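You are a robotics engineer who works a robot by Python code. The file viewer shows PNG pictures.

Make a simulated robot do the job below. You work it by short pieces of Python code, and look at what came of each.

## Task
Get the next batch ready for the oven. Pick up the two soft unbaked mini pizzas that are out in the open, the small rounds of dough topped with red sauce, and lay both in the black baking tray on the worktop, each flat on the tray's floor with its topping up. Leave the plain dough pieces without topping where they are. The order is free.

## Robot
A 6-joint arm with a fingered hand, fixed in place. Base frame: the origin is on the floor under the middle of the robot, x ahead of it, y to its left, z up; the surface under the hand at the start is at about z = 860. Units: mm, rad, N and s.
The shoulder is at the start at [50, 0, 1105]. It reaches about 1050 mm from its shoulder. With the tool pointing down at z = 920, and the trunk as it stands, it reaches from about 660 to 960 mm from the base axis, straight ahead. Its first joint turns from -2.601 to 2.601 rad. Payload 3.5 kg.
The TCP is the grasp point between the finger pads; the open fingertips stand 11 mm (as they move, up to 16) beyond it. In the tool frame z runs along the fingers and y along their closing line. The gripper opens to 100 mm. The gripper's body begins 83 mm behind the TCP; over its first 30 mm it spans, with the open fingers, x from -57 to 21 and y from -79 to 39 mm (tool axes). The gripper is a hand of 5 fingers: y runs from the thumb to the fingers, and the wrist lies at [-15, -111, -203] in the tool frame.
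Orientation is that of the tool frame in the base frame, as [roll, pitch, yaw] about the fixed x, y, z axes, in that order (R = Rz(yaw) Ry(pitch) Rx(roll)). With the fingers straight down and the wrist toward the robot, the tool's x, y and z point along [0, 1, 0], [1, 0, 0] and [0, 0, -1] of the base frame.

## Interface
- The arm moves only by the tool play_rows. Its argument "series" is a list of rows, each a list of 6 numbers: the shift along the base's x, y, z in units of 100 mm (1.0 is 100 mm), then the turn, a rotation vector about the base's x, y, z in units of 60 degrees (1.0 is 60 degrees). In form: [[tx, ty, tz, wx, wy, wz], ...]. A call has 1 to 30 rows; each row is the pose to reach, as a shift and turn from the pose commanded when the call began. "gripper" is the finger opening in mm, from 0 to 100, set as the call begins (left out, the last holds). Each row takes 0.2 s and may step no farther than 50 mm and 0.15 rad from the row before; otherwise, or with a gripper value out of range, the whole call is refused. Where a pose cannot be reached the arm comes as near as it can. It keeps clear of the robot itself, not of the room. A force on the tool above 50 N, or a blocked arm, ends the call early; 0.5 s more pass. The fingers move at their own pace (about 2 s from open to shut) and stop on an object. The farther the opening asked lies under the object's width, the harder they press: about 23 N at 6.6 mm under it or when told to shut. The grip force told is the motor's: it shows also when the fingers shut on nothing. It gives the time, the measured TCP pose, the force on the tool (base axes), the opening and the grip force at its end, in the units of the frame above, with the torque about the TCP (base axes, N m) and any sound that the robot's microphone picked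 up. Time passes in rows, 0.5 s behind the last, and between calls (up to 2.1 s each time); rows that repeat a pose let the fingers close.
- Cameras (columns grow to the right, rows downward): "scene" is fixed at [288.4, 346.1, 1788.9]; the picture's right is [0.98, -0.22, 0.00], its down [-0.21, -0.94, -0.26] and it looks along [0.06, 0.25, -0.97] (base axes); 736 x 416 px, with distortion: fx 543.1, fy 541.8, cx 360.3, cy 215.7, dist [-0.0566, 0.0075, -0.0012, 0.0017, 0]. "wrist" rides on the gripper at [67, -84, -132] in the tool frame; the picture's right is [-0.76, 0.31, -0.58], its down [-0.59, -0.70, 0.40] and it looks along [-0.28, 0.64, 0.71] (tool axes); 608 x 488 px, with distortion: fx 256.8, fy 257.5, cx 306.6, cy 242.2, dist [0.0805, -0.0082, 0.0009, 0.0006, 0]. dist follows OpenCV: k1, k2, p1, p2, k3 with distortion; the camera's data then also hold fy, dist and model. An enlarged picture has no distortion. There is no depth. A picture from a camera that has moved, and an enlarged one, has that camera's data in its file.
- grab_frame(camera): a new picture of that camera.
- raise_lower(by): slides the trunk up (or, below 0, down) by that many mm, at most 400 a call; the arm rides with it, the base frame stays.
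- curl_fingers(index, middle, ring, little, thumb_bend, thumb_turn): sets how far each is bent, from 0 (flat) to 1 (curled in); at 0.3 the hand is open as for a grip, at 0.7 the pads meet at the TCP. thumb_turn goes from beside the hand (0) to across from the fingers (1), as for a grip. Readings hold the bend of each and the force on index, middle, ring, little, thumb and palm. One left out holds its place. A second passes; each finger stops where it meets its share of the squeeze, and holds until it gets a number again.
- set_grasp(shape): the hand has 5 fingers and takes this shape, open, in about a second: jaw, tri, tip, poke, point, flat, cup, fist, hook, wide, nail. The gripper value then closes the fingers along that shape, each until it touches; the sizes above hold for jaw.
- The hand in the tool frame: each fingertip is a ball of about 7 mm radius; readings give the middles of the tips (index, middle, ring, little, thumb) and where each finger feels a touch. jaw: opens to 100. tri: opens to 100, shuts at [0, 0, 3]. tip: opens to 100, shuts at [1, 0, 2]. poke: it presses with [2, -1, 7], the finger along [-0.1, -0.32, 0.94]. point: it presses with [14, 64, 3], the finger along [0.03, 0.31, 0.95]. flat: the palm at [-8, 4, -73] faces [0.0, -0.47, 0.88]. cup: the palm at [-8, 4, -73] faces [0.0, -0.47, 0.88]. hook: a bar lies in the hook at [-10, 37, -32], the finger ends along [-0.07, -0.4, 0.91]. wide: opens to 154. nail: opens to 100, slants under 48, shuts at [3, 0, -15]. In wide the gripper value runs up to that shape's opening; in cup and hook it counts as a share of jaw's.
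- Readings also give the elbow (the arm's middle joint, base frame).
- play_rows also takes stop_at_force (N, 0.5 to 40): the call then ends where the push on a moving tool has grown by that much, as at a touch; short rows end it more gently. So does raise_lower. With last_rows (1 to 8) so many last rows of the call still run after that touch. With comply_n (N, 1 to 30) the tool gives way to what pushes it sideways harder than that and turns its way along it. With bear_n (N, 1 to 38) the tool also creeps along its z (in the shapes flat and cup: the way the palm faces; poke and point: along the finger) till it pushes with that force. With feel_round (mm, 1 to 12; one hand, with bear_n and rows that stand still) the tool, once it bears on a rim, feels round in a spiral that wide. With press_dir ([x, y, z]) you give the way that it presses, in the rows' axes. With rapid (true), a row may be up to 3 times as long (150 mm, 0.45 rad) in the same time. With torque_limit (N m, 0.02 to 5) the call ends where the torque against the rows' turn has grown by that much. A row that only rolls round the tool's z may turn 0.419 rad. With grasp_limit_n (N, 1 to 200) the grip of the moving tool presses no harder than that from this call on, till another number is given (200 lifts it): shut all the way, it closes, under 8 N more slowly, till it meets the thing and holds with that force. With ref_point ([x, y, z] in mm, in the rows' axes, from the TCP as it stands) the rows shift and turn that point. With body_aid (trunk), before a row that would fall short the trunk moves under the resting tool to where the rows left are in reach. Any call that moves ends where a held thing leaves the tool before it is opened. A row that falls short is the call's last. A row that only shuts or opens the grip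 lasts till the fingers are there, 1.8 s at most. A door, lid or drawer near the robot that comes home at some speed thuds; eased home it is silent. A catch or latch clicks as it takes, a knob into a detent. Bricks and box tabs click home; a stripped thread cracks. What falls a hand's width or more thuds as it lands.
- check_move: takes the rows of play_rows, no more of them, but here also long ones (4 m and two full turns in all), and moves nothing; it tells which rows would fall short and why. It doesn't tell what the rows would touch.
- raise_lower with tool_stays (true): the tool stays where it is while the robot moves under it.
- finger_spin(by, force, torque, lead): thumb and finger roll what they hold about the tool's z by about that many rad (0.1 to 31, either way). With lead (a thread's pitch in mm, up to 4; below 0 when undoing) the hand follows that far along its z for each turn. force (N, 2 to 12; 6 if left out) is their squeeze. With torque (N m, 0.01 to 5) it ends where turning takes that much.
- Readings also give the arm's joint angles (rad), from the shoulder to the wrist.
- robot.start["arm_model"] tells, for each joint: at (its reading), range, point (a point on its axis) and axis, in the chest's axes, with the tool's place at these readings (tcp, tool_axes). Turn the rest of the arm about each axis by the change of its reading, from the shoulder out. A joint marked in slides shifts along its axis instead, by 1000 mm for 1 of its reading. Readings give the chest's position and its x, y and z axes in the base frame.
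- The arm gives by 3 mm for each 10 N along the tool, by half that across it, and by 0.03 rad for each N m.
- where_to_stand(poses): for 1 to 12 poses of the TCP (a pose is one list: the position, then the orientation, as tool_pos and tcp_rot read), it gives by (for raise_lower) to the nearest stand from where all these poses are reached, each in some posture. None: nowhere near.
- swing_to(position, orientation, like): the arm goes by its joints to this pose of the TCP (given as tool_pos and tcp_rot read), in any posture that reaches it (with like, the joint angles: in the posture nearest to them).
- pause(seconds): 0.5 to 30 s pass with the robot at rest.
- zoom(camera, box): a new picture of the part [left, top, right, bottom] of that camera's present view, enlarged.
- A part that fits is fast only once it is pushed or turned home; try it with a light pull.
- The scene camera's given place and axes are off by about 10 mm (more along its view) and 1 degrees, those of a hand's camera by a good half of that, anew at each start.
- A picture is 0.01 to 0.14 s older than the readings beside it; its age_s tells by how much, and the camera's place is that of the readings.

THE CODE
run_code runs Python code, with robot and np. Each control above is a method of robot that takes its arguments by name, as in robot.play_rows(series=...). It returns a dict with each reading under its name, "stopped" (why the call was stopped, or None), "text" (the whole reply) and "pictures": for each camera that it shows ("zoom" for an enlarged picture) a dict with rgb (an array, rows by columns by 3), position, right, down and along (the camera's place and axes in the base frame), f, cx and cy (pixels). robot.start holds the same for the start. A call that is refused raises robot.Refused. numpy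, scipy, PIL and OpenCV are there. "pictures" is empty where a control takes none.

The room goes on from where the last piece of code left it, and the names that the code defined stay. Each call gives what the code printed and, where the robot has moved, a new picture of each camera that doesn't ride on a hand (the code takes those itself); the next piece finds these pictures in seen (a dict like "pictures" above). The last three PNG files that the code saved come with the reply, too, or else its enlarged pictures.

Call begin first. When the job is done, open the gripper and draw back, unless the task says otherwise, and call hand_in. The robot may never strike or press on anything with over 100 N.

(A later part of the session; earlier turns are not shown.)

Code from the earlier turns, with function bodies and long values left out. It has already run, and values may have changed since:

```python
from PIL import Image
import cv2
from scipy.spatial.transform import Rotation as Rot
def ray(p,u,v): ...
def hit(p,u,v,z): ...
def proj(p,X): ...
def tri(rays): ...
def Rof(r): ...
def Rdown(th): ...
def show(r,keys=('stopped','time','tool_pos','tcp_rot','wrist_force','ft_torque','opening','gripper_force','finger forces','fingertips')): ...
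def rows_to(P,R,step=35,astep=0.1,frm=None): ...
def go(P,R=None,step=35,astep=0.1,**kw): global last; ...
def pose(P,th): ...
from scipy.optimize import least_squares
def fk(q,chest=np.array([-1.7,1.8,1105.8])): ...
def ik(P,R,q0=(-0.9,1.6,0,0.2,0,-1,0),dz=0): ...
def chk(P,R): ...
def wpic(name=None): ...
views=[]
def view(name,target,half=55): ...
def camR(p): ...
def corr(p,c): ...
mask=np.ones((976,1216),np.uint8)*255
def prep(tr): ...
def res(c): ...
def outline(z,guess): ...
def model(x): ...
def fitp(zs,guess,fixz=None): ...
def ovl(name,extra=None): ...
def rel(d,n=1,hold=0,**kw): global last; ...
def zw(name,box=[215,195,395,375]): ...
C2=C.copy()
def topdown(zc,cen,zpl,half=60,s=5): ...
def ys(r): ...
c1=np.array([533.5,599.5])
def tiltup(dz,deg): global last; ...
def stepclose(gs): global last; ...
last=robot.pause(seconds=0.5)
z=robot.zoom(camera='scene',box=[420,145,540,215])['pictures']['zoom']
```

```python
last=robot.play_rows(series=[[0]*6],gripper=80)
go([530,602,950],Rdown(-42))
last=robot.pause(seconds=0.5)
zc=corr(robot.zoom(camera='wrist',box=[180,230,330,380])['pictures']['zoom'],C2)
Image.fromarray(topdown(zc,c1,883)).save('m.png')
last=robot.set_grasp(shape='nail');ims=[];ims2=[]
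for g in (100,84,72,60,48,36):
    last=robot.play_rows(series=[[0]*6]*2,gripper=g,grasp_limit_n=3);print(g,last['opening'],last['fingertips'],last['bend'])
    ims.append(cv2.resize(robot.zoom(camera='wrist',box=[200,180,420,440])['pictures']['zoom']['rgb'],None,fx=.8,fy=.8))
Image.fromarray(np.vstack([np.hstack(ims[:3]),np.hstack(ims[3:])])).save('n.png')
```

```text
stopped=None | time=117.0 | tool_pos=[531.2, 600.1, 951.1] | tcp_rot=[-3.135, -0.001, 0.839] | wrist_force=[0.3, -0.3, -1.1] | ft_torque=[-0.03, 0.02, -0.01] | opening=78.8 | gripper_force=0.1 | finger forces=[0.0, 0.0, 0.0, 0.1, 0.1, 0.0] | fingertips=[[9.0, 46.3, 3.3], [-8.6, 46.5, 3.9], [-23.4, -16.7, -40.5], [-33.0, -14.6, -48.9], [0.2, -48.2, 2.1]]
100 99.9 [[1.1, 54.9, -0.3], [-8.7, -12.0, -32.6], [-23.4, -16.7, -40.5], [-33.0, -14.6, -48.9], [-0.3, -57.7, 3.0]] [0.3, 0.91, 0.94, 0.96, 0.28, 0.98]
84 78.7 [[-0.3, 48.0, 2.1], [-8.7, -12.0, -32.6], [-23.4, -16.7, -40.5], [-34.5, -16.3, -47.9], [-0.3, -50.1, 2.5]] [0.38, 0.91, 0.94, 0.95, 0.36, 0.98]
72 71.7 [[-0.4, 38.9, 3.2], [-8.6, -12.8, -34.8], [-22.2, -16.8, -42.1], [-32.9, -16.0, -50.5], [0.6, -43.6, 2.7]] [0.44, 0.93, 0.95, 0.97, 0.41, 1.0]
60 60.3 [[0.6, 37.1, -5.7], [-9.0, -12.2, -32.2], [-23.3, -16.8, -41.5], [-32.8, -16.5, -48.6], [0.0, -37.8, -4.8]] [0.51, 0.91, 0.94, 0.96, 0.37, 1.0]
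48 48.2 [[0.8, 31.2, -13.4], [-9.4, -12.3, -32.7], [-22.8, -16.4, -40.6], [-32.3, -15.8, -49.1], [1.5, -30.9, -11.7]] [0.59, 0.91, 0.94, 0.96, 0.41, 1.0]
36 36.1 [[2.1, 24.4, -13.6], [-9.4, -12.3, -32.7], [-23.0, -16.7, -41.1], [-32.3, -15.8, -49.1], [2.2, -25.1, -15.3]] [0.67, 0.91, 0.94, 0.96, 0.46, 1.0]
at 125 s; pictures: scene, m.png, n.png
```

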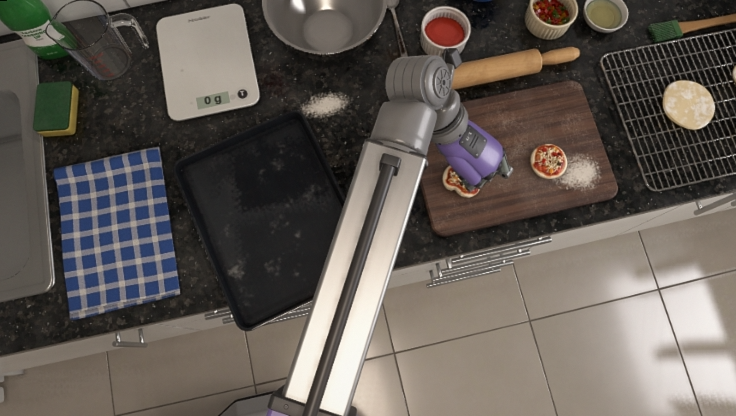

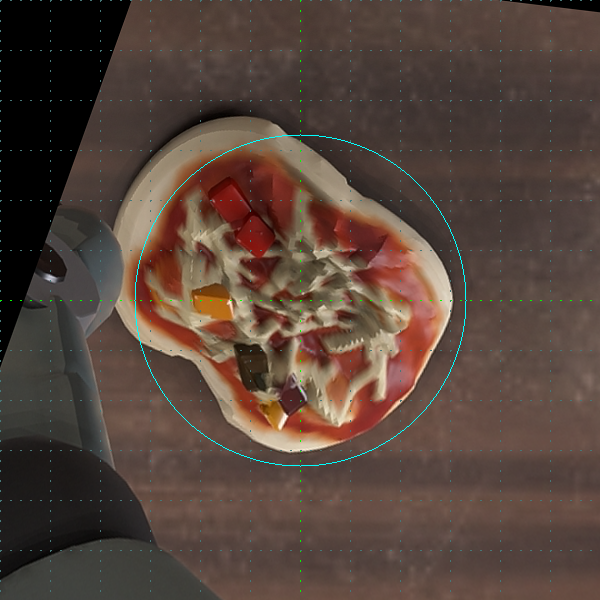

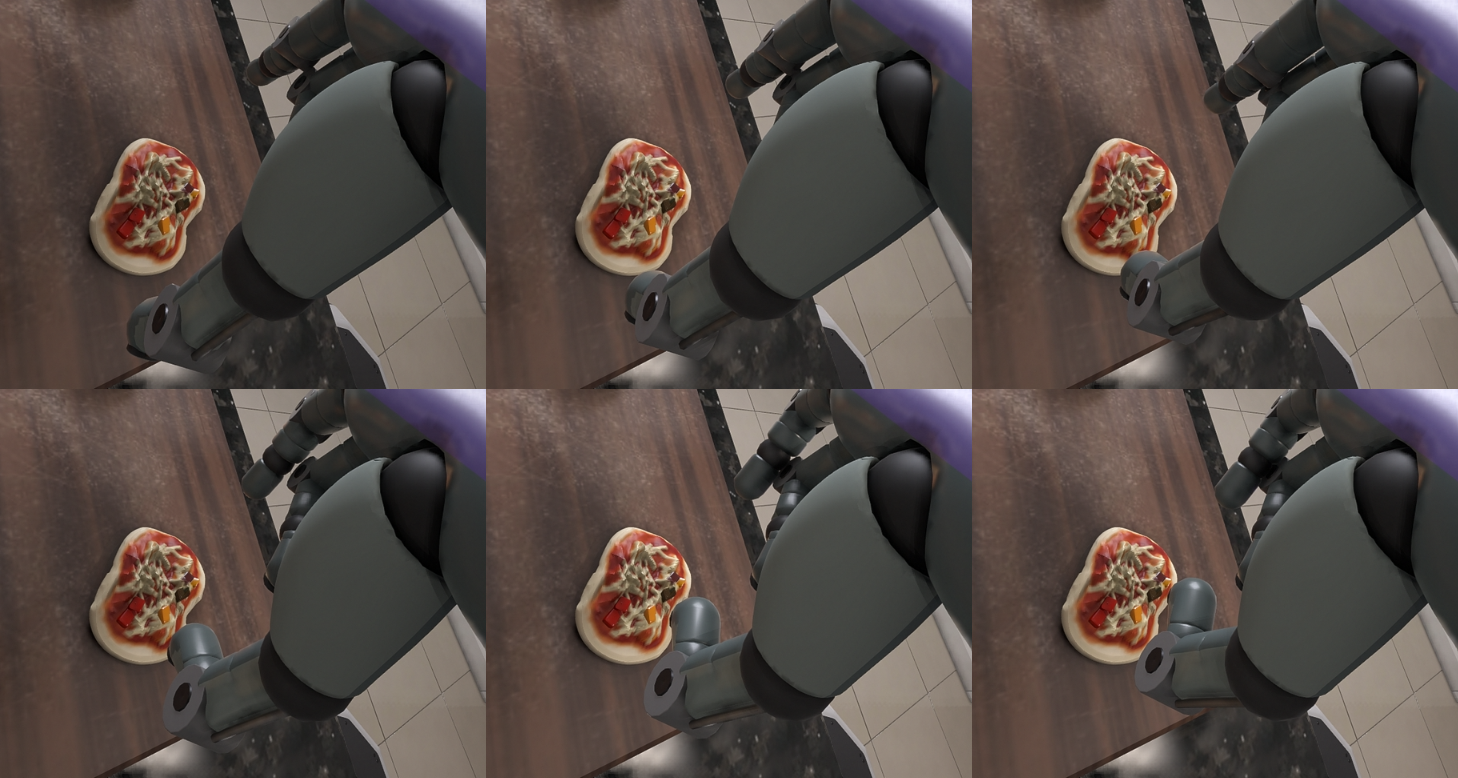

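```python
last=robot.set_grasp(shape='tri')
go([600,665,930],Rdown(-42),gripper=54,grasp_limit_n=1)
go([600,665,894],Rdown(-42),step=10)
last=robot.pause(seconds=0.5)
rel([0,0,-9],12,0,stop_at_force=2.0)
for i in range(3): rel([0,0,-0.5],1,2)
rel([0,0,5],2,0)
tiltup(0,2.0)
rel([0,0,-9],12,0,stop_at_force=2.0)
for i in range(2): rel([0,0,-0.5],1,2)
rel([0,0,8],2,0)
```

```text
stopped=None | time=126.7 | tool_pos=[566.3, 635.5, 936.0] | tcp_rot=[3.141, -0.004, 0.838] | wrist_force=[-1.1, -0.3, -0.6] | ft_torque=[0.02, 0.03, -0.01] | opening=63.7 | gripper_force=0.1 | finger forces=[0.0, 0.0, 0.1, 0.0, 0.1, 0.1] | fingertips=[[9.2, 36.9, 4.2], [-9.2, 36.4, 4.1], [-23.0, -16.7, -41.1], [-32.3, -15.8, -49.1], [0.3, -36.3, 3.0]]
stopped=None | time=127.5 | tool_pos=[566.6, 636.8, 935.4] | tcp_rot=[3.141, -0.006, 0.838] | wrist_force=[-0.1, -0.4, -0.9] | ft_torque=[0.01, -0.01, -0.01] | opening=54.1 | gripper_force=0.0 | finger forces=[0.1, 0.1, 0.0, 0.0, 0.0, 0.0] | fingertips=[[7.9, 34.8, 4.2], [-9.2, 33.7, 4.0], [-23.0, -16.7, -41.1], [-32.3, -15.8, -49.1], [-0.2, -34.3, 3.1]]
stopped=None | time=130.6 | tool_pos=[567.7, 637.0, 926.4] | tcp_rot=[3.141, -0.006, 0.838] | wrist_force=[-1.0, -0.5, 0.3] | ft_torque=[0.0, 0.0, 0.0] | opening=54.0 | gripper_force=0.1 | finger forces=[0.0, 0.0, 0.0, 0.0, 0.0, 0.0] | fingertips=[[9.5, 34.4, 4.6], [-9.2, 33.7, 4.0], [-23.0, -16.7, -41.1], [-32.3, -15.8, -49.1], [-0.2, -34.3, 3.1]]
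   touch None 
stopped=None | time=131.3 | tool_pos=[567.8, 637.0, 926.5] | tcp_rot=[3.141, -0.006, 0.838] | wrist_force=[-0.3, -0.7, 0.5] | ft_torque=[0.02, -0.01, 0.0] | opening=54.0 | gripper_force=0.1 | finger forces=[0.0, 0.1, 0.1, 0.0, 0.0, 0.0] | fingertips=[[9.5, 34.4, 4.6], [-9.2, 33.7, 4.0], [-23.0, -16.7, -41.1], [-32.3, -15.8, -49.1], [-0.2, -34.3, 3.1]]
   touch None 
stopped=None | time=132.0 | tool_pos=[568.6, 635.9, 925.8] | tcp_rot=[3.141, -0.006, 0.838] | wrist_force=[-0.5, -0.2, 0.0] | ft_torque=[0.0, 0.01, -0.03] | opening=54.0 | gripper_force=0.2 | finger forces=[0.0, 0.0, 0.0, 0.0, 0.0, 0.0] | fingertips=[[9.5, 34.4, 4.6], [-9.2, 33.7, 4.0], [-23.0, -16.7, -41.1], [-32.3, -15.8, -49.1], [-0.2, -34.3, 3.1]]
   touch None 
stopped=None | time=132.7 | tool_pos=[569.0, 636.6, 924.3] | tcp_rot=[3.141, -0.006, 0.838] | wrist_force=[-0.2, 0.3, 0.7] | ft_torque=[-0.01, 0.02, 0.01] | opening=54.0 | gripper_force=0.0 | finger forces=[0.0, 0.0, 0.1, 0.1, 0.0, 0.0] | fingertips=[[9.5, 34.4, 4.6], [-9.2, 33.7, 4.0], [-23.0, -16.7, -41.1], [-32.3, -15.8, -49.1], [-0.2, -34.3, 3.1]]
   touch None 
stopped=None | time=133.4 | tool_pos=[568.8, 636.6, 929.4] | tcp_rot=[3.141, -0.006, 0.838] | wrist_force=[0.4, -0.2, -0.5] | ft_torque=[0.04, -0.02, -0.03] | opening=54.0 | gripper_force=0.1 | finger forces=[0.0, 0.1, 0.0, 0.0, 0.1, 0.0] | fingertips=[[9.5, 34.4, 4.6], [-9.2, 33.7, 4.0], [-23.0, -16.7, -41.1], [-32.3, -15.8, -49.1], [-0.2, -34.3, 3.1]]
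   touch None 
stopped=None | time=133.9 | tool_pos=[568.5, 636.9, 928.9] | tcp_rot=[-3.111, -0.006, 0.837] | wrist_force=[0.2, -0.3, 1.0] | ft_torque=[-0.01, -0.02, -0.04] | opening=54.0 | gripper_force=0.0 | finger forces=[0.0, 0.1, 0.0, 0.1, 0.0, 0.0] | fingertips=[[9.5, 34.4, 4.6], [-9.2, 34.8, 4.4], [-23.0, -16.7, -41.1], [-32.3, -15.8, -49.1], [-0.2, -34.3, 3.1]]
stopped=None | time=136.6 | tool_pos=[566.9, 636.6, 921.0] | tcp_rot=[-3.112, -0.007, 0.837] | wrist_force=[0.4, -0.6, -0.3] | ft_torque=[0.01, -0.03, 0.01] | opening=54.0 | gripper_force=0.0 | finger forces=[0.1, 0.0, 0.0, 0.1, 0.0, 0.0] | fingertips=[[9.5, 34.4, 4.6], [-9.2, 34.8, 4.4], [-23.0, -16.7, -41.1], [-32.3, -15.8, -49.1], [-0.2, -34.3, 3.1]]
   touch None 
stopped=None | time=137.3 | tool_pos=[567.1, 636.6, 920.8] | tcp_rot=[-3.112, -0.007, 0.837] | wrist_force=[-0.3, 0.4, -0.4] | ft_torque=[-0.04, -0.01, -0.01] | opening=54.0 | gripper_force=0.0 | finger forces=[0.0, 0.0, 0.0, 0.1, 0.0, 0.0] | fingertips=[[9.5, 34.4, 4.6], [-9.2, 34.8, 4.4], [-23.0, -16.7, -41.1], [-32.3, -15.8, -49.1], [-0.2, -34.3, 3.1]]
   touch None 
stopped=None | time=138.0 | tool_pos=[568.9, 636.3, 918.8] | tcp_rot=[-3.112, -0.007, 0.837] | wrist_force=[-0.5, -0.5, 0.6] | ft_torque=[-0.01, -0.01, 0.01] | opening=54.0 | gripper_force=0.0 | finger forces=[0.1, 0.0, 0.0, 0.0, 0.1, 0.1] | fingertips=[[9.5, 34.4, 4.6], [-9.2, 34.8, 4.4], [-23.0, -16.7, -41.1], [-32.3, -15.8, -49.1], [-0.2, -34.3, 3.1]]
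   touch None 
stopped=None | time=138.7 | tool_pos=[568.4, 637.0, 928.0] | tcp_rot=[-3.11, -0.005, 0.837] | wrist_force=[0.6, -0.3, -0.8] | ft_torque=[0.01, 0.01, -0.02] | opening=54.0 | gripper_force=0.1 | finger forces=[0.1, 0.0, 0.0, 0.0, 0.1, 0.1] | fingertips=[[9.5, 34.4, 4.6], [-9.2, 34.8, 4.4], [-23.0, -16.7, -41.1], [-32.3, -15.8, -49.1], [-0.2, -34.3, 3.1]]
   touch None
at 139 s; pictures: scene
```

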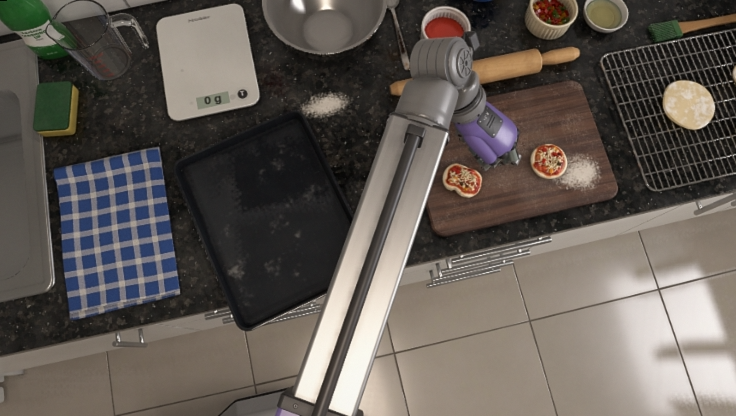

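```python
def go(P,R=None,step=35,astep=0.1,tol=6,**kw):
    global last
    rows=[[float(x) for x in q] for q in rows_to(P,R,step,astep)]
    t=robot.check_move(series=rows)['text']
    if not t.startswith('every'): raise RuntimeError(t)
    last=robot.play_rows(series=rows,**kw); show(last,('stopped','time','tool_pos','tcp_rot','wrist_force','opening','gripper_force'))
    if not last['stopped'] and np.linalg.norm(np.array(last['tool_pos'])-P)>tol: raise RuntimeError(last['text'])
    return last
def rel(d,n=1,hold=0,**kw):
    global last
    rows=[[float(x)*i/n/100 for x in d]+[0,0,0] for i in range(1,n+1)];rows+=[rows[-1]]*hold
    last=robot.play_rows(series=rows,**kw);print(last['stopped'],last['tool_pos'],last['tcp_rot'],'F',last['wrist_force'],'op',last['opening'],last['gripper_force'],last['finger forces'],last.get('touch'), last.get('sound',''));return last
go([560,625,935],Rdown(-20))
go([610,660,930],Rdown(45))
go([610,660,894],Rdown(45),step=10)
last=robot.pause(seconds=0.5)
rel([0,0,-9],12,0,stop_at_force=2.0)
for i in range(3): rel([0,0,-0.5],1,2)
rel([0,0,5],2,0)
tiltup(0,2.0)
rel([0,0,-9],12,0,stop_at_force=2.0)
for i in range(2): rel([0,0,-0.5],1,2)
rel([0,0,8],2,0);
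```

```text
stopped=None | time=140.0 | tool_pos=[559.6, 625.0, 932.9] | tcp_rot=[3.141, -0.003, 1.227] | wrist_force=[-0.1, -0.5, -0.9] | opening=54.0 | gripper_force=0.1
stopped=None | time=143.0 | tool_pos=[610.2, 658.1, 931.9] | tcp_rot=[-3.14, 0.0, 2.356] | wrist_force=[0.1, -0.7, -0.4] | opening=54.0 | gripper_force=0.1
stopped=None | time=144.3 | tool_pos=[610.2, 660.4, 894.3] | tcp_rot=[-3.14, 0.001, 2.356] | wrist_force=[-0.5, 0.2, 1.0] | opening=54.0 | gripper_force=0.1
stopped in row 10: the force on the tool changed by as much as was asked; the commanded pose now lies on the row's line, as far along as the tool got [610.4, 661.5, 888.8] [-3.138, 0.0, 2.356] F [0.2, 0.0, 0.6] op 54.0 0.0 [0.0, 0.0, 0.1, 0.0, 1.0, 0.0] [None, None, None, None, [4.0, -36.2, 11.5]] 
None [610.5, 661.4, 888.8] [-3.14, 0.0, 2.356] F [0.3, 0.4, 1.1] op 55.6 0.0 [0.0, 0.0, 0.0, 0.0, 0.9, 0.0] [None, None, None, None, [4.0, -37.8, 12.2]] 
None [610.4, 661.3, 888.7] [-3.138, 0.0, 2.356] F [-0.1, -0.1, 3.2] op 54.4 0.0 [0.0, 0.8, 0.1, 0.0, 2.1, 0.0] [None, [-13.1, 35.7, 12.5], None, None, [4.4, -38.4, 12.4]] 
None [609.9, 661.4, 888.7] [-3.14, 0.001, 2.356] F [-0.2, 0.3, 3.2] op 53.9 0.1 [0.0, 0.9, 0.0, 0.0, 2.2, 0.0] [None, [-13.1, 36.6, 12.2], None, None, [3.9, -38.8, 12.1]] 
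None [609.7, 662.7, 891.9] [-3.14, 0.001, 2.356] F [0.0, 0.3, 0.1] op 53.4 0.0 [0.0, 0.1, 0.0, 0.0, 0.0, 0.0] None 
stopped=None | time=151.2 | tool_pos=[609.9, 661.8, 890.7] | tcp_rot=[-3.108, 0.0, 2.357] | wrist_force=[-0.4, -0.4, -1.4] | ft_torque=[0.0, 0.04, 0.01] | opening=53.4 | gripper_force=0.0 | finger forces=[0.1, 0.1, 0.1, 0.0, 0.0, 0.1] | fingertips=[[8.4, 33.6, 3.8], [-8.9, 34.6, 3.1], [-23.0, -16.7, -41.1], [-32.3, -15.8, -49.1], [0.3, -35.5, 2.4]]
stopped in row 6: the force on the tool changed by as much as was asked; the commanded pose now lies on the row's line, as far along as the tool got [610.4, 660.3, 888.9] [-3.108, 0.001, 2.357] F [-0.4, 0.6, 1.3] op 53.7 0.0 [0.0, 0.9, 0.1, 0.0, 0.0, 0.0] [None, [-12.9, 36.1, 12.4], None, None, None] 
None [610.5, 660.2, 888.8] [-3.108, 0.0, 2.357] F [0.2, -0.3, 0.4] op 54.0 0.0 [0.0, 0.5, 0.0, 0.0, 0.1, 0.1] [None, [-13.3, 36.6, 11.3], None, None, None] 
None [610.6, 660.3, 889.1] [-3.11, 0.001, 2.357] F [-0.7, -0.5, 2.8] op 53.2 0.0 [0.0, 3.5, 0.0, 0.1, 0.1, 0.1] [None, [-11.5, 37.2, 12.2], None, None, None] 
None [609.8, 661.9, 897.5] [-3.108, 0.0, 2.357] F [0.0, 0.1, 1.0] op 53.7 0.1 [0.1, 0.0, 0.0, 0.1, 0.0, 0.0] None
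at 155 s; pictures: scene
```

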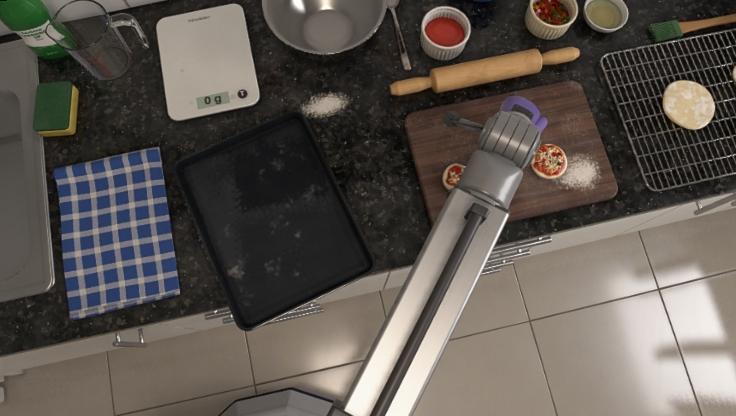

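```python
go([610,660,905],Rdown(45))
last=robot.set_grasp(shape='nail')
last=robot.play_rows(series=[[0]*6]*2,gripper=78,grasp_limit_n=3)
go([610,660,893],Rdown(45),step=5)
cal={}
for g in (74,70,66,62,58,54,50,46,42):
    last=robot.play_rows(series=[[0]*6]*2,gripper=g)
    last=robot.pause(seconds=0.5)
    tips=[last['fingertips'][i] for i in (0,4)];op=last['opening']
    rows=[[0,0,-0.006*i,0,0,0] for i in range(1,19)]
    last=robot.play_rows(series=rows,stop_at_force=2.0)
    cal[g]=last['tool_pos'][2]
    print(g,op,tips,'z',last['tool_pos'][2],'roll',last['tcp_rot'][0],bool(last['stopped']),last['finger forces'],last.get('touch'))
    last=robot.play_rows(series=[[0,0,0.025,0,0,0]])
zw('g.png')
rel([0,0,40],3);
```

```text
stopped=None | time=155.8 | tool_pos=[610.4, 660.9, 903.9] | tcp_rot=[-3.138, 0.001, 2.356] | wrist_force=[0.9, -0.3, -0.6] | opening=53.8 | gripper_force=0.1
stopped=None | time=159.0 | tool_pos=[610.0, 659.9, 892.6] | tcp_rot=[3.14, -0.002, 2.356] | wrist_force=[0.6, 0.1, 0.0] | opening=78.7 | gripper_force=0.1
74 72.9 [[1.7, 44.5, 2.5], [0.0, -44.7, 3.4]] z 887.9 roll -3.142 True [0.1, 0.0, 0.0, 0.1, 1.4, 0.1] [None, None, None, None, [4.9, -48.8, 12.3]]
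70 70.3 [[0.7, 41.9, 1.9], [0.0, -43.4, 1.3]] z 887.2 roll -3.142 True [0.1, 0.1, 0.1, 0.0, 1.1, 0.0] [None, None, None, None, [2.5, -45.1, 11.1]]
66 70.1 [[-0.1, 35.2, 0.8], [0.3, -37.6, 2.0]] z 887.6 roll -3.142 True [0.0, 0.0, 0.0, 0.1, 1.1, 0.0] [None, None, None, None, [5.3, -40.9, 11.8]]
62 64.4 [[0.1, 34.6, -2.0], [0.1, -36.0, -1.5]] z 883.6 roll -3.142 True [0.1, 0.1, 0.1, 0.0, 1.4, 0.0] [None, None, None, None, [-3.9, -35.0, 6.6]]
58 58.2 [[-0.1, 35.8, -7.3], [0.1, -37.4, -8.3]] z 877.4 roll 3.14 True [0.1, 0.0, 0.0, 0.0, 1.1, 0.0] [None, None, None, None, [-3.6, -33.7, 2.4]]
54 56.1 [[-0.1, 31.0, -8.4], [0.4, -31.3, -9.3]] z 876.2 roll 3.138 True [0.7, 0.0, 0.1, 0.1, 0.0, 0.0] [[3.7, 33.3, -0.1], None, None, None, None]
50 52.6 [[1.6, 30.0, -11.2], [-0.3, -32.2, -10.9]] z 872.9 roll 3.14 True [0.1, 0.1, 0.0, 0.1, 1.3, 0.0] [None, None, None, None, [-2.0, -28.3, -4.0]]
46 45.9 [[2.0, 31.2, -14.3], [0.8, -29.1, -13.4]] z 871.1 roll 3.14 True [0.0, 0.1, 0.0, 0.1, 1.2, 0.0] [None, None, None, None, [-1.9, -24.1, -5.6]]
42 41.7 [[2.0, 27.9, -12.0], [1.1, -28.7, -14.9]] z 870.0 roll 3.14 True [0.0, 0.0, 0.0, 0.1, 0.5, 0.1] [None, None, None, None, [-1.7, -27.2, -5.9]]
None [609.0, 658.2, 913.1] [3.14, -0.002, 2.356] F [-0.2, -0.3, 0.1] op 41.4 0.1 [0.0, 0.1, 0.0, 0.0, 0.0, 0.0] None
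at 205 s; pictures: scene, g.png
```

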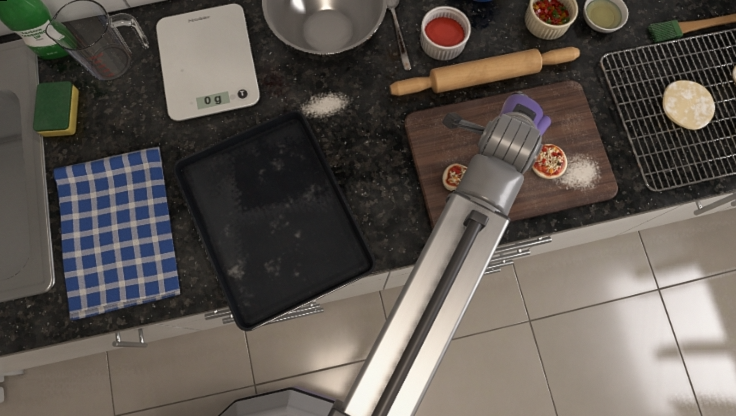

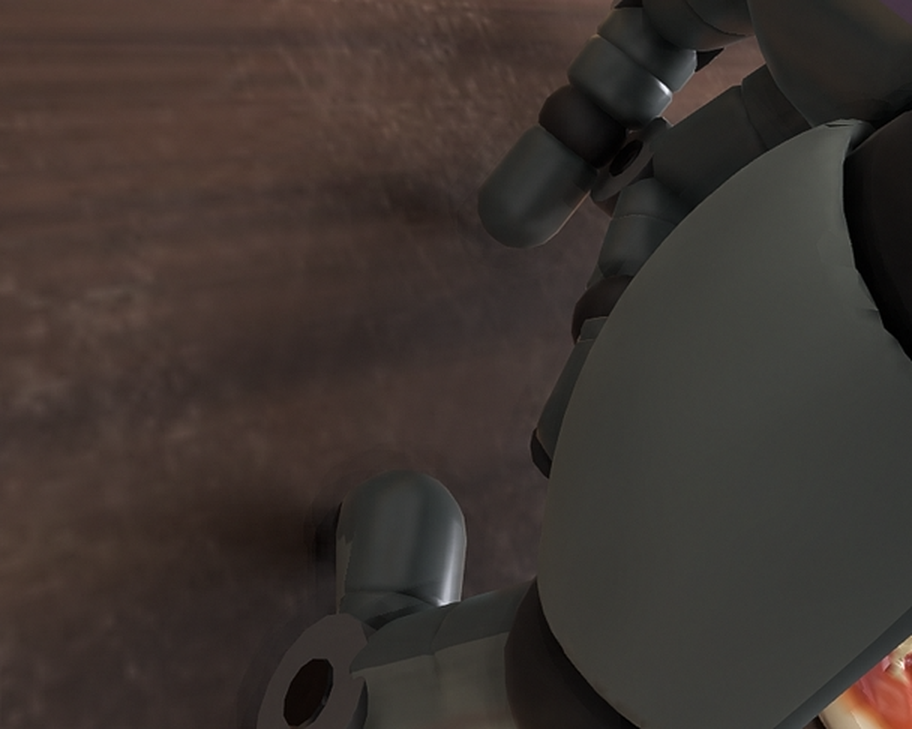

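```python
last=robot.set_grasp(shape='tri')
go([580,620,950],Rdown(50),gripper=96)
go([515,575,960],Rdown(50))
last=robot.pause(seconds=0.5)
def tview(cen,zpl,half=80,s=4,circ=None):
    p=corr(wpic(),C2)
    pts=np.array([[cen[0]+a*half,cen[1]+b*half,zpl] for a in(-1,1) for b in(-1,1)]);uv=proj(p,pts)
    box=[int(max(0,uv[:,0].min())),int(max(0,uv[:,1].min())),int(min(608,uv[:,0].max())),int(min(488,uv[:,1].max()))]
    zc=corr(robot.zoom(camera='wrist',box=box)['pictures']['zoom'],C2)
    return topdown(zc,cen,zpl,half,s),zc
a,za=tview((500,560),876.6,80,5)
go([505,570,960],Rdown(-20));go([505,565,955],Rdown(-45));last=robot.pause(seconds=0.5)
b,zb=tview((500,560),876.6,80,5)
Image.fromarray(np.hstack([a,b])).save('m.png')
```

```text
stopped=None | time=206.8 | tool_pos=[579.9, 620.9, 951.7] | tcp_rot=[3.136, 0.001, 2.441] | wrist_force=[1.4, -0.4, 0.1] | opening=96.2 | gripper_force=0.1
stopped=None | time=207.9 | tool_pos=[515.7, 576.1, 959.2] | tcp_rot=[-3.137, -0.004, 2.447] | wrist_force=[0.3, 0.4, -0.9] | opening=96.3 | gripper_force=0.2
stopped=None | time=211.4 | tool_pos=[505.1, 569.4, 960.4] | tcp_rot=[3.14, 0.005, 1.223] | wrist_force=[0.4, -0.6, -0.2] | opening=96.3 | gripper_force=0.1
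stopped=None | time=212.8 | tool_pos=[504.5, 564.5, 954.4] | tcp_rot=[3.141, -0.004, 0.78] | wrist_force=[-0.1, 0.8, -0.5] | opening=96.3 | gripper_force=0.2
at 213 s; pictures: scene, m.png
```

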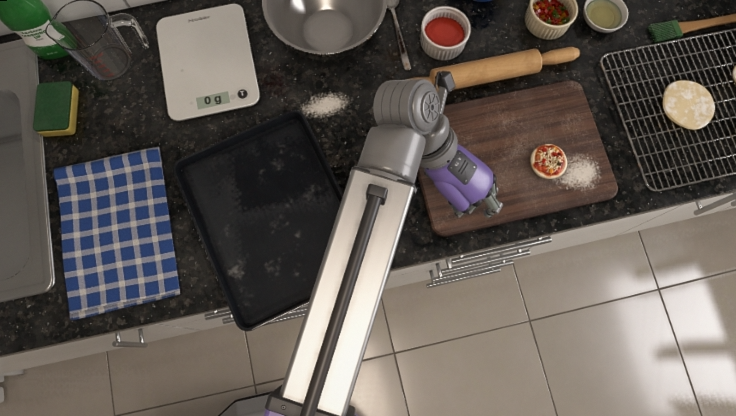

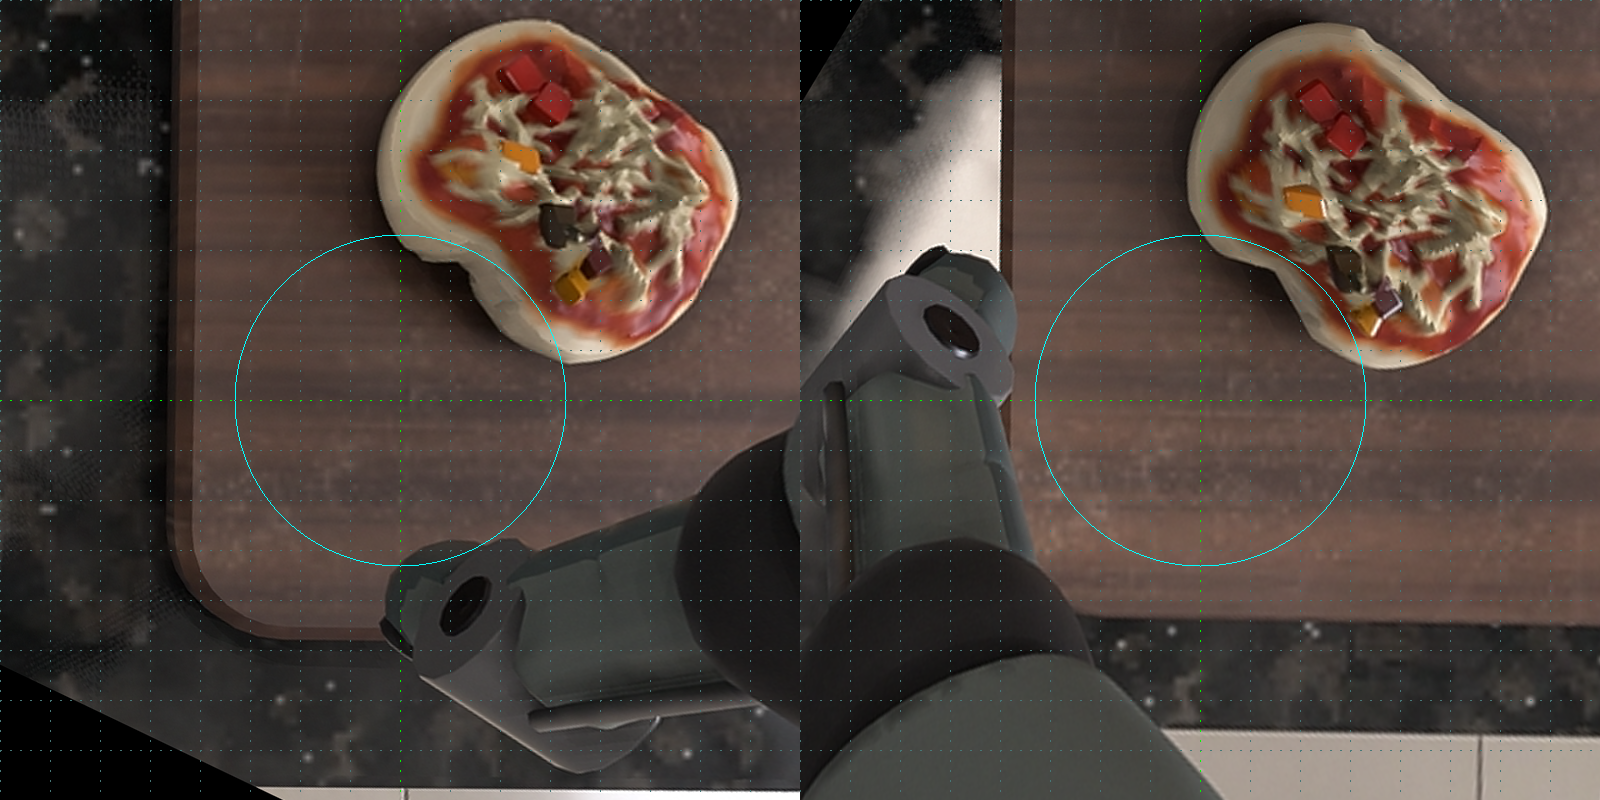

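```python
newp=[wpic()]
for P,th in [([490,600,965],-45),([500,620,960],-15),([520,590,950],15),([550,570,950],50),([590,540,955],85),([560,600,935],50)]:
    go(P,Rdown(th));last=robot.pause(seconds=0.5);newp.append(wpic())
def feats(p):
    g=cv2.resize(cv2.cvtColor(p['rgb'],cv2.COLOR_RGB2GRAY),None,fx=2,fy=2,interpolation=cv2.INTER_CUBIC)
    k,d=cv2.SIFT_create(contrastThreshold=0.008).detectAndCompute(g,mask);return ((np.array([a.pt for a in k])-0.5)/2,d)
allp=[v['p'] for v in views[:6]]+newp
FF=[feats(p) for p in allp];pairs2=[];kind=[]
for i in range(len(allp)):
    for j in range(i+1,len(allp)):
        pi,pj=corr(allp[i],C2),corr(allp[j],C2);tmp=[]
        for a,b in cv2.BFMatcher().knnMatch(FF[i][1],FF[j][1],k=2):
            if a.distance<0.72*b.distance:
                u,v=FF[i][0][a.queryIdx],FF[j][0][b.trainIdx*0+a.trainIdx]
                r0,r1=ray(pi,*u),ray(pj,*v);X,e=tri([r0,r1])
                if e[0]<4 and 840<X[2]<1200 and 480<X[1]<1150 and r0[1]@r1[1]<0.995:
                    onb=470<X[0]<780 and 525<X[1]<735 and np.hypot(X[0]-533,X[1]-600)>48 and np.hypot(X[0]-690,X[1]-603)>45
                    if np.hypot(X[0]-533,X[1]-600)<48 and i<6<=j: continue
                    tmp.append(([(allp[i],*u),(allp[j],*v)],onb))
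        idx=np.random.permutation(len(tmp))[:60]
        pairs2+=[tmp[k][0] for k in idx];kind+=[tmp[k][1] for k in idx]
kind=np.array(kind);print(len(pairs2),kind.sum())
PP=[prep(t) for t in pairs2]
O=np.array([[x[0] for x in t] for t in PP]);RR=np.array([[x[1] for x in t] for t in PP]);DD=np.array([[x[2] for x in t] for t in PP])
def res2(c,zb=876.6):
    r=res(c)[:-6]
    Rc=Rot.from_rotvec(c[3:6]).as_matrix()
    o=(O+RR@c[:3])[kind];d=np.einsum('nkij,nkj->nki',RR@Rc,DD)[kind]
    X=o+d*((zb-o[...,2])/d[...,2])[...,None]
    return np.r_[r,(X[:,0,:2]-X[:,1,:2]).ravel()*0.7]
s=least_squares(res2,C2,loss='soft_l1',f_scale=0.5,x_scale=[1,1,1,.005,.005,.005]);C3=s.x
print(C2[:3],np.degrees(C2[3:]),np.median(abs(res2(C2))));print(C3[:3],np.degrees(C3[3:]),np.median(abs(res2(C3))))
p=corr(views[5]['p'],C3);r=views[5]['r']
print([proj(p,Rof(r).apply(t)+r['tool_pos'])[0]*2 for t in r['fingertips']])
Image.fromarray(np.vstack([np.hstack([topdown(corr(newp[i],C3),(500,560),876.6,80,3) for i in ii]) for ii in ((1,2,3),(4,5,6))])).save('m.png')
```

```text
stopped=None | time=214.2 | tool_pos=[490.6, 600.0, 964.0] | tcp_rot=[3.139, -0.003, 0.788] | wrist_force=[1.2, -0.8, 0.3] | opening=96.3 | gripper_force=0.0
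stopped=None | time=216.4 | tool_pos=[499.7, 621.0, 960.5] | tcp_rot=[-3.141, 0.003, 1.308] | wrist_force=[-0.2, 0.1, -0.5] | opening=96.3 | gripper_force=0.1
stopped=None | time=218.6 | tool_pos=[519.8, 587.9, 950.2] | tcp_rot=[-3.141, 0.004, 1.832] | wrist_force=[1.0, -0.2, 0.7] | opening=96.3 | gripper_force=0.0
stopped=None | time=221.0 | tool_pos=[548.9, 570.6, 949.9] | tcp_rot=[-3.138, -0.006, 2.448] | wrist_force=[-0.1, 0.1, 0.2] | opening=96.3 | gripper_force=0.0
stopped=None | time=223.3 | tool_pos=[591.6, 540.5, 953.4] | tcp_rot=[3.139, 0.004, 3.059] | wrist_force=[0.2, -0.8, 0.1] | opening=96.3 | gripper_force=0.1
stopped=None | time=225.7 | tool_pos=[559.1, 598.8, 935.8] | tcp_rot=[-3.139, 0.005, 2.436] | wrist_force=[-0.4, -0.4, 0.1] | opening=96.3 | gripper_force=0.0
4116 2752
[7.33 4.94 7.42] [ 0.2  -0.07  1.19] 0.616762725187192
[ 7.83 -2.63 13.12] [-1.9  -0.12  1.05] 0.812493691832276
[array([621.76, 447.73]), array([653.62, 475.11]), array([739.83, 666.16]), array([796.98, 670.14]), array([504.09, 814.03])]
at 226 s; pictures: scene, m.png
```

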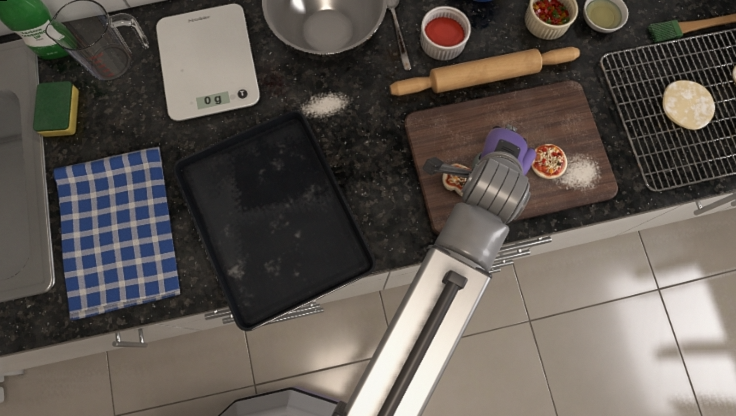

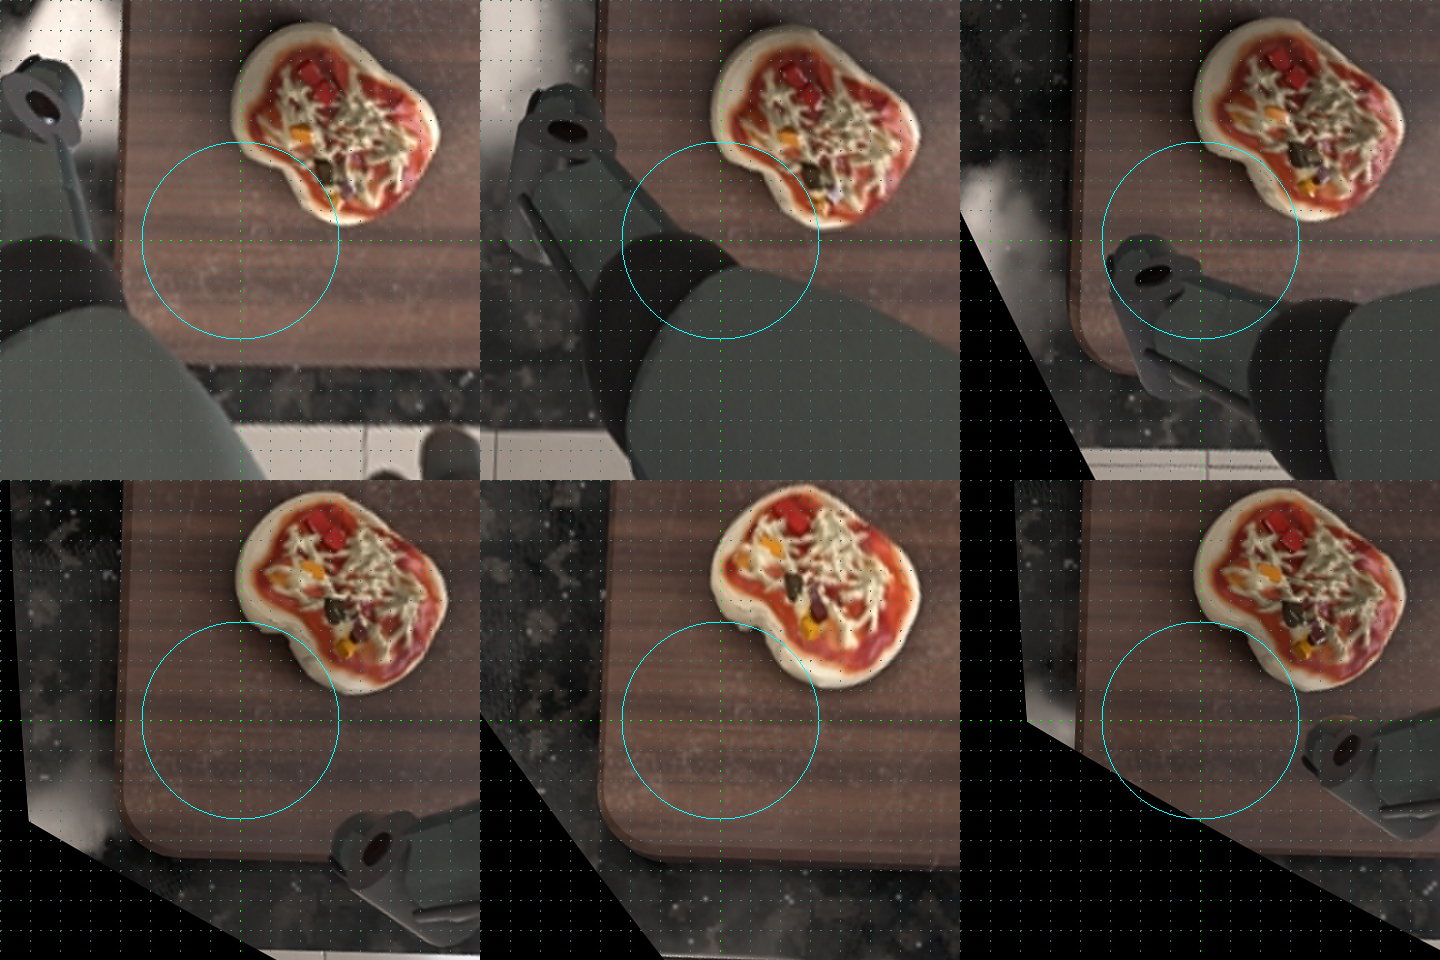

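```python
C2=(C2+C3)/2
def settle(P,R,n=3,tol=0.7):
    global last
    for i in range(n):
        if np.linalg.norm((np.array(last['tool_pos'])-P)*[.6,.6,1])<tol: break
        rows=[[float(x) for x in q] for q in rows_to(P,R,3)]
        last=robot.play_rows(series=rows+[rows[-1]])
    print('settled',last['tool_pos'],last['tcp_rot'],last['finger forces'],last['opening'])
u=np.array([np.cos(np.radians(51)),np.sin(np.radians(51)),0])
go([531,600,915],Rdown(51),gripper=74,grasp_limit_n=3)
go([531,600,895],Rdown(51),step=8)
settle(np.array([531,600,890.0]),Rdown(51))
zw('g0.png')
rel(-u*36,12,1)
zw('g.png');
```

```text
stopped=None | time=226.9 | tool_pos=[531.7, 599.7, 913.1] | tcp_rot=[3.139, -0.003, 2.465] | wrist_force=[0.4, -0.8, 0.3] | opening=76.7 | gripper_force=3.0
stopped=None | time=227.9 | tool_pos=[530.0, 599.9, 896.9] | tcp_rot=[-3.14, -0.006, 2.456] | wrist_force=[-0.4, 0.0, -0.1] | opening=74.1 | gripper_force=0.1
settled [529.8, 600.2, 889.8] [-3.142, 0.005, 2.458] [0.0, 0.0, 0.0, 0.1, 0.0, 0.0] 74.3
None [506.1, 572.7, 889.5] [3.14, 0.005, 2.456] F [0.5, -0.3, -0.6] op 74.4 0.0 [0.1, 0.1, 0.1, 0.0, 0.1, 0.0] None
at 233 s; pictures: scene, g0.png, g.png
```

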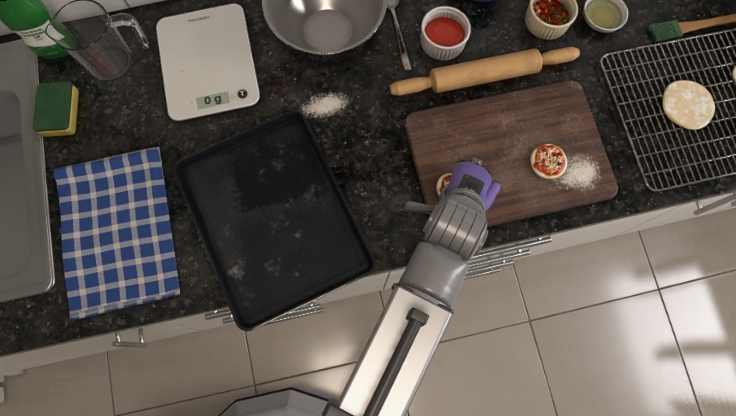

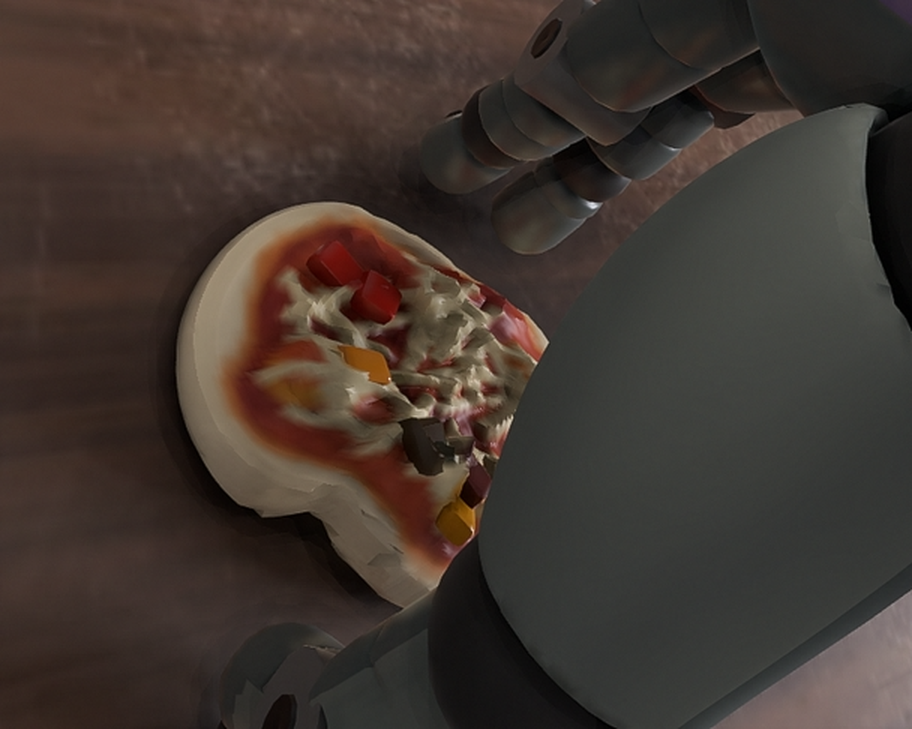

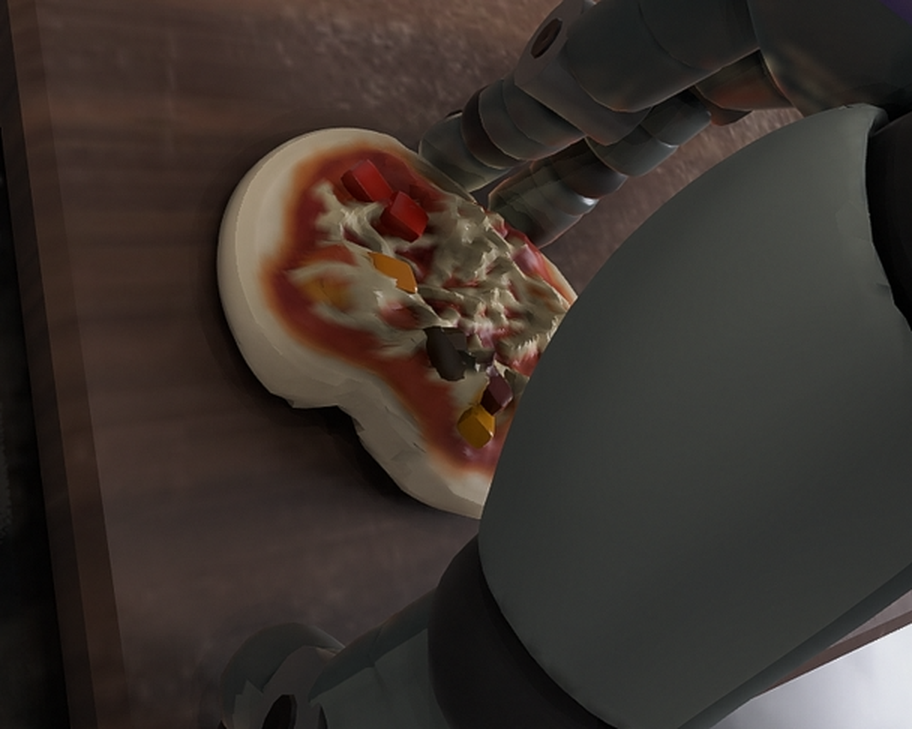

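```python
Z=889.6
def slide(dist,u,step=3):
    d=-u*dist; d[2]=Z-last['tool_pos'][2]; return rel(d,int(np.ceil(dist/step)),1)
slide(30,u);slide(28,u)
a,_=tview((474,529),880,60,5)
Image.fromarray(a).save('m.png');zw('g.png');
```

```text
None [487.7, 548.6, 887.7] [-3.142, 0.005, 2.456] F [0.8, -0.5, 0.0] op 71.2 0.0 [0.0, 0.1, 0.0, 0.0, 0.1, 0.0] None 
None [470.0, 526.9, 890.9] [3.14, 0.005, 2.456] F [-0.3, 0.1, -0.2] op 71.3 0.0 [0.0, 0.0, 0.1, 0.0, 0.0, 0.1] None
at 237 s; pictures: scene, m.png, g.png
```

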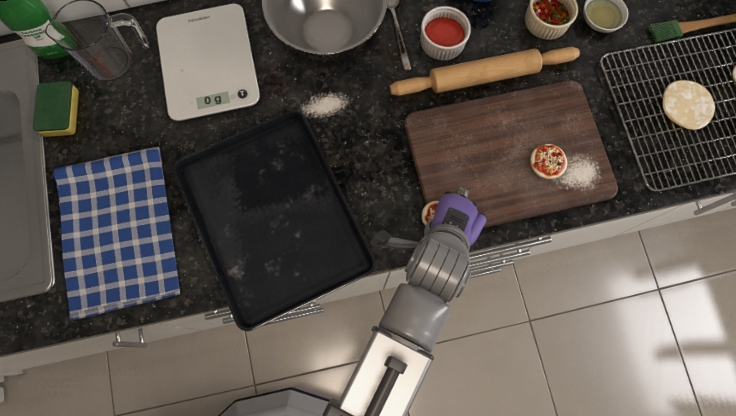

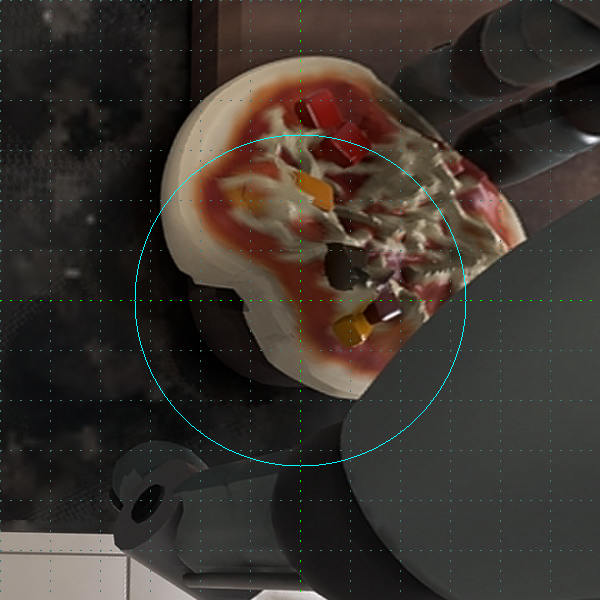

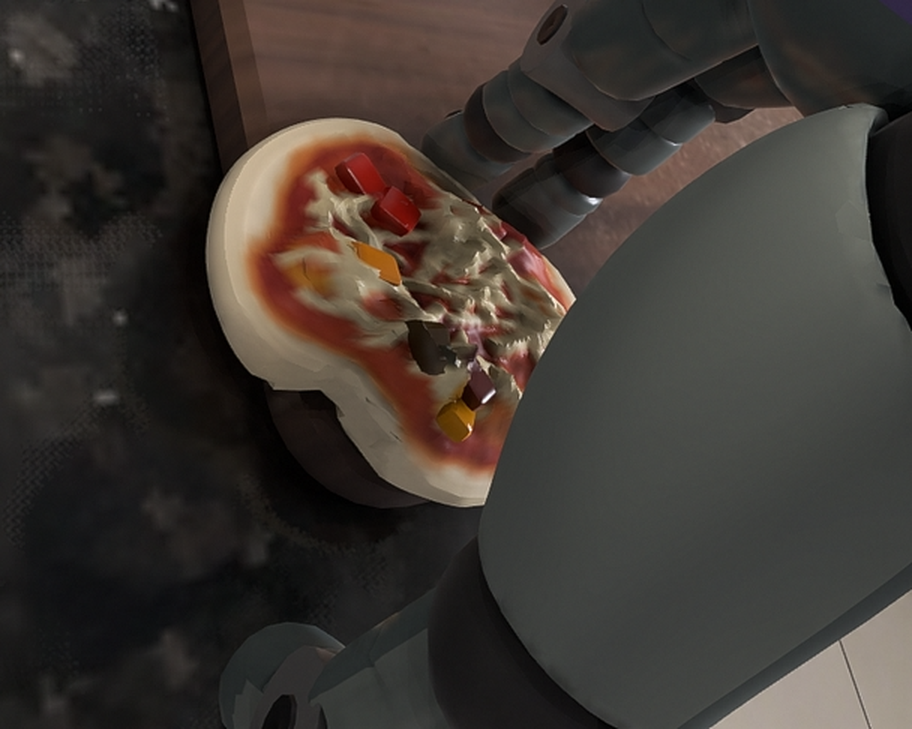

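```python
slide(14,np.array([.5,.866,0]),2)
rel(u*10+[0,0,1],3)
go([480,535,935],Rdown(51),gripper=96)
go([500,520,950],Rdown(60));last=robot.pause(seconds=0.5)
a,_=tview((474,529),880,60,5)
go([470,530,945],Rdown(10));go([455,535,945],Rdown(-40));last=robot.pause(seconds=0.5)
b,_=tview((474,529),880,60,5)
Image.fromarray(np.hstack([a,b])).save('m.png');wpic('w.png');
```

```text
None [464.3, 515.1, 889.8] [3.14, 0.005, 2.458] F [-0.2, 0.9, 0.4] op 71.3 0.1 [0.0, 0.0, 0.1, 0.0, 0.0, 0.1] None 
None [469.8, 521.2, 890.7] [-3.142, 0.005, 2.458] F [0.5, 0.3, -0.7] op 71.3 0.0 [0.0, 0.0, 0.1, 0.1, 0.0, 0.0] None 
stopped=None | time=241.1 | tool_pos=[478.6, 535.8, 937.5] | tcp_rot=[-3.137, -0.002, 2.467] | wrist_force=[0.3, -0.5, 0.3] | opening=98.0 | gripper_force=0.1
stopped=None | time=241.9 | tool_pos=[501.7, 521.5, 949.4] | tcp_rot=[3.135, 0.003, 2.618] | wrist_force=[0.1, 0.5, -0.3] | opening=98.0 | gripper_force=0.0
stopped=None | time=244.7 | tool_pos=[468.8, 529.9, 944.0] | tcp_rot=[-3.137, -0.001, 1.74] | wrist_force=[-0.7, -0.2, -0.3] | opening=98.0 | gripper_force=0.1
stopped=None | time=247.0 | tool_pos=[456.0, 533.0, 944.2] | tcp_rot=[3.132, 0.002, 0.874] | wrist_force=[-0.1, 0.8, -0.5] | opening=98.0 | gripper_force=0.1
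at 248 s; pictures: scene, m.png, w.png
```

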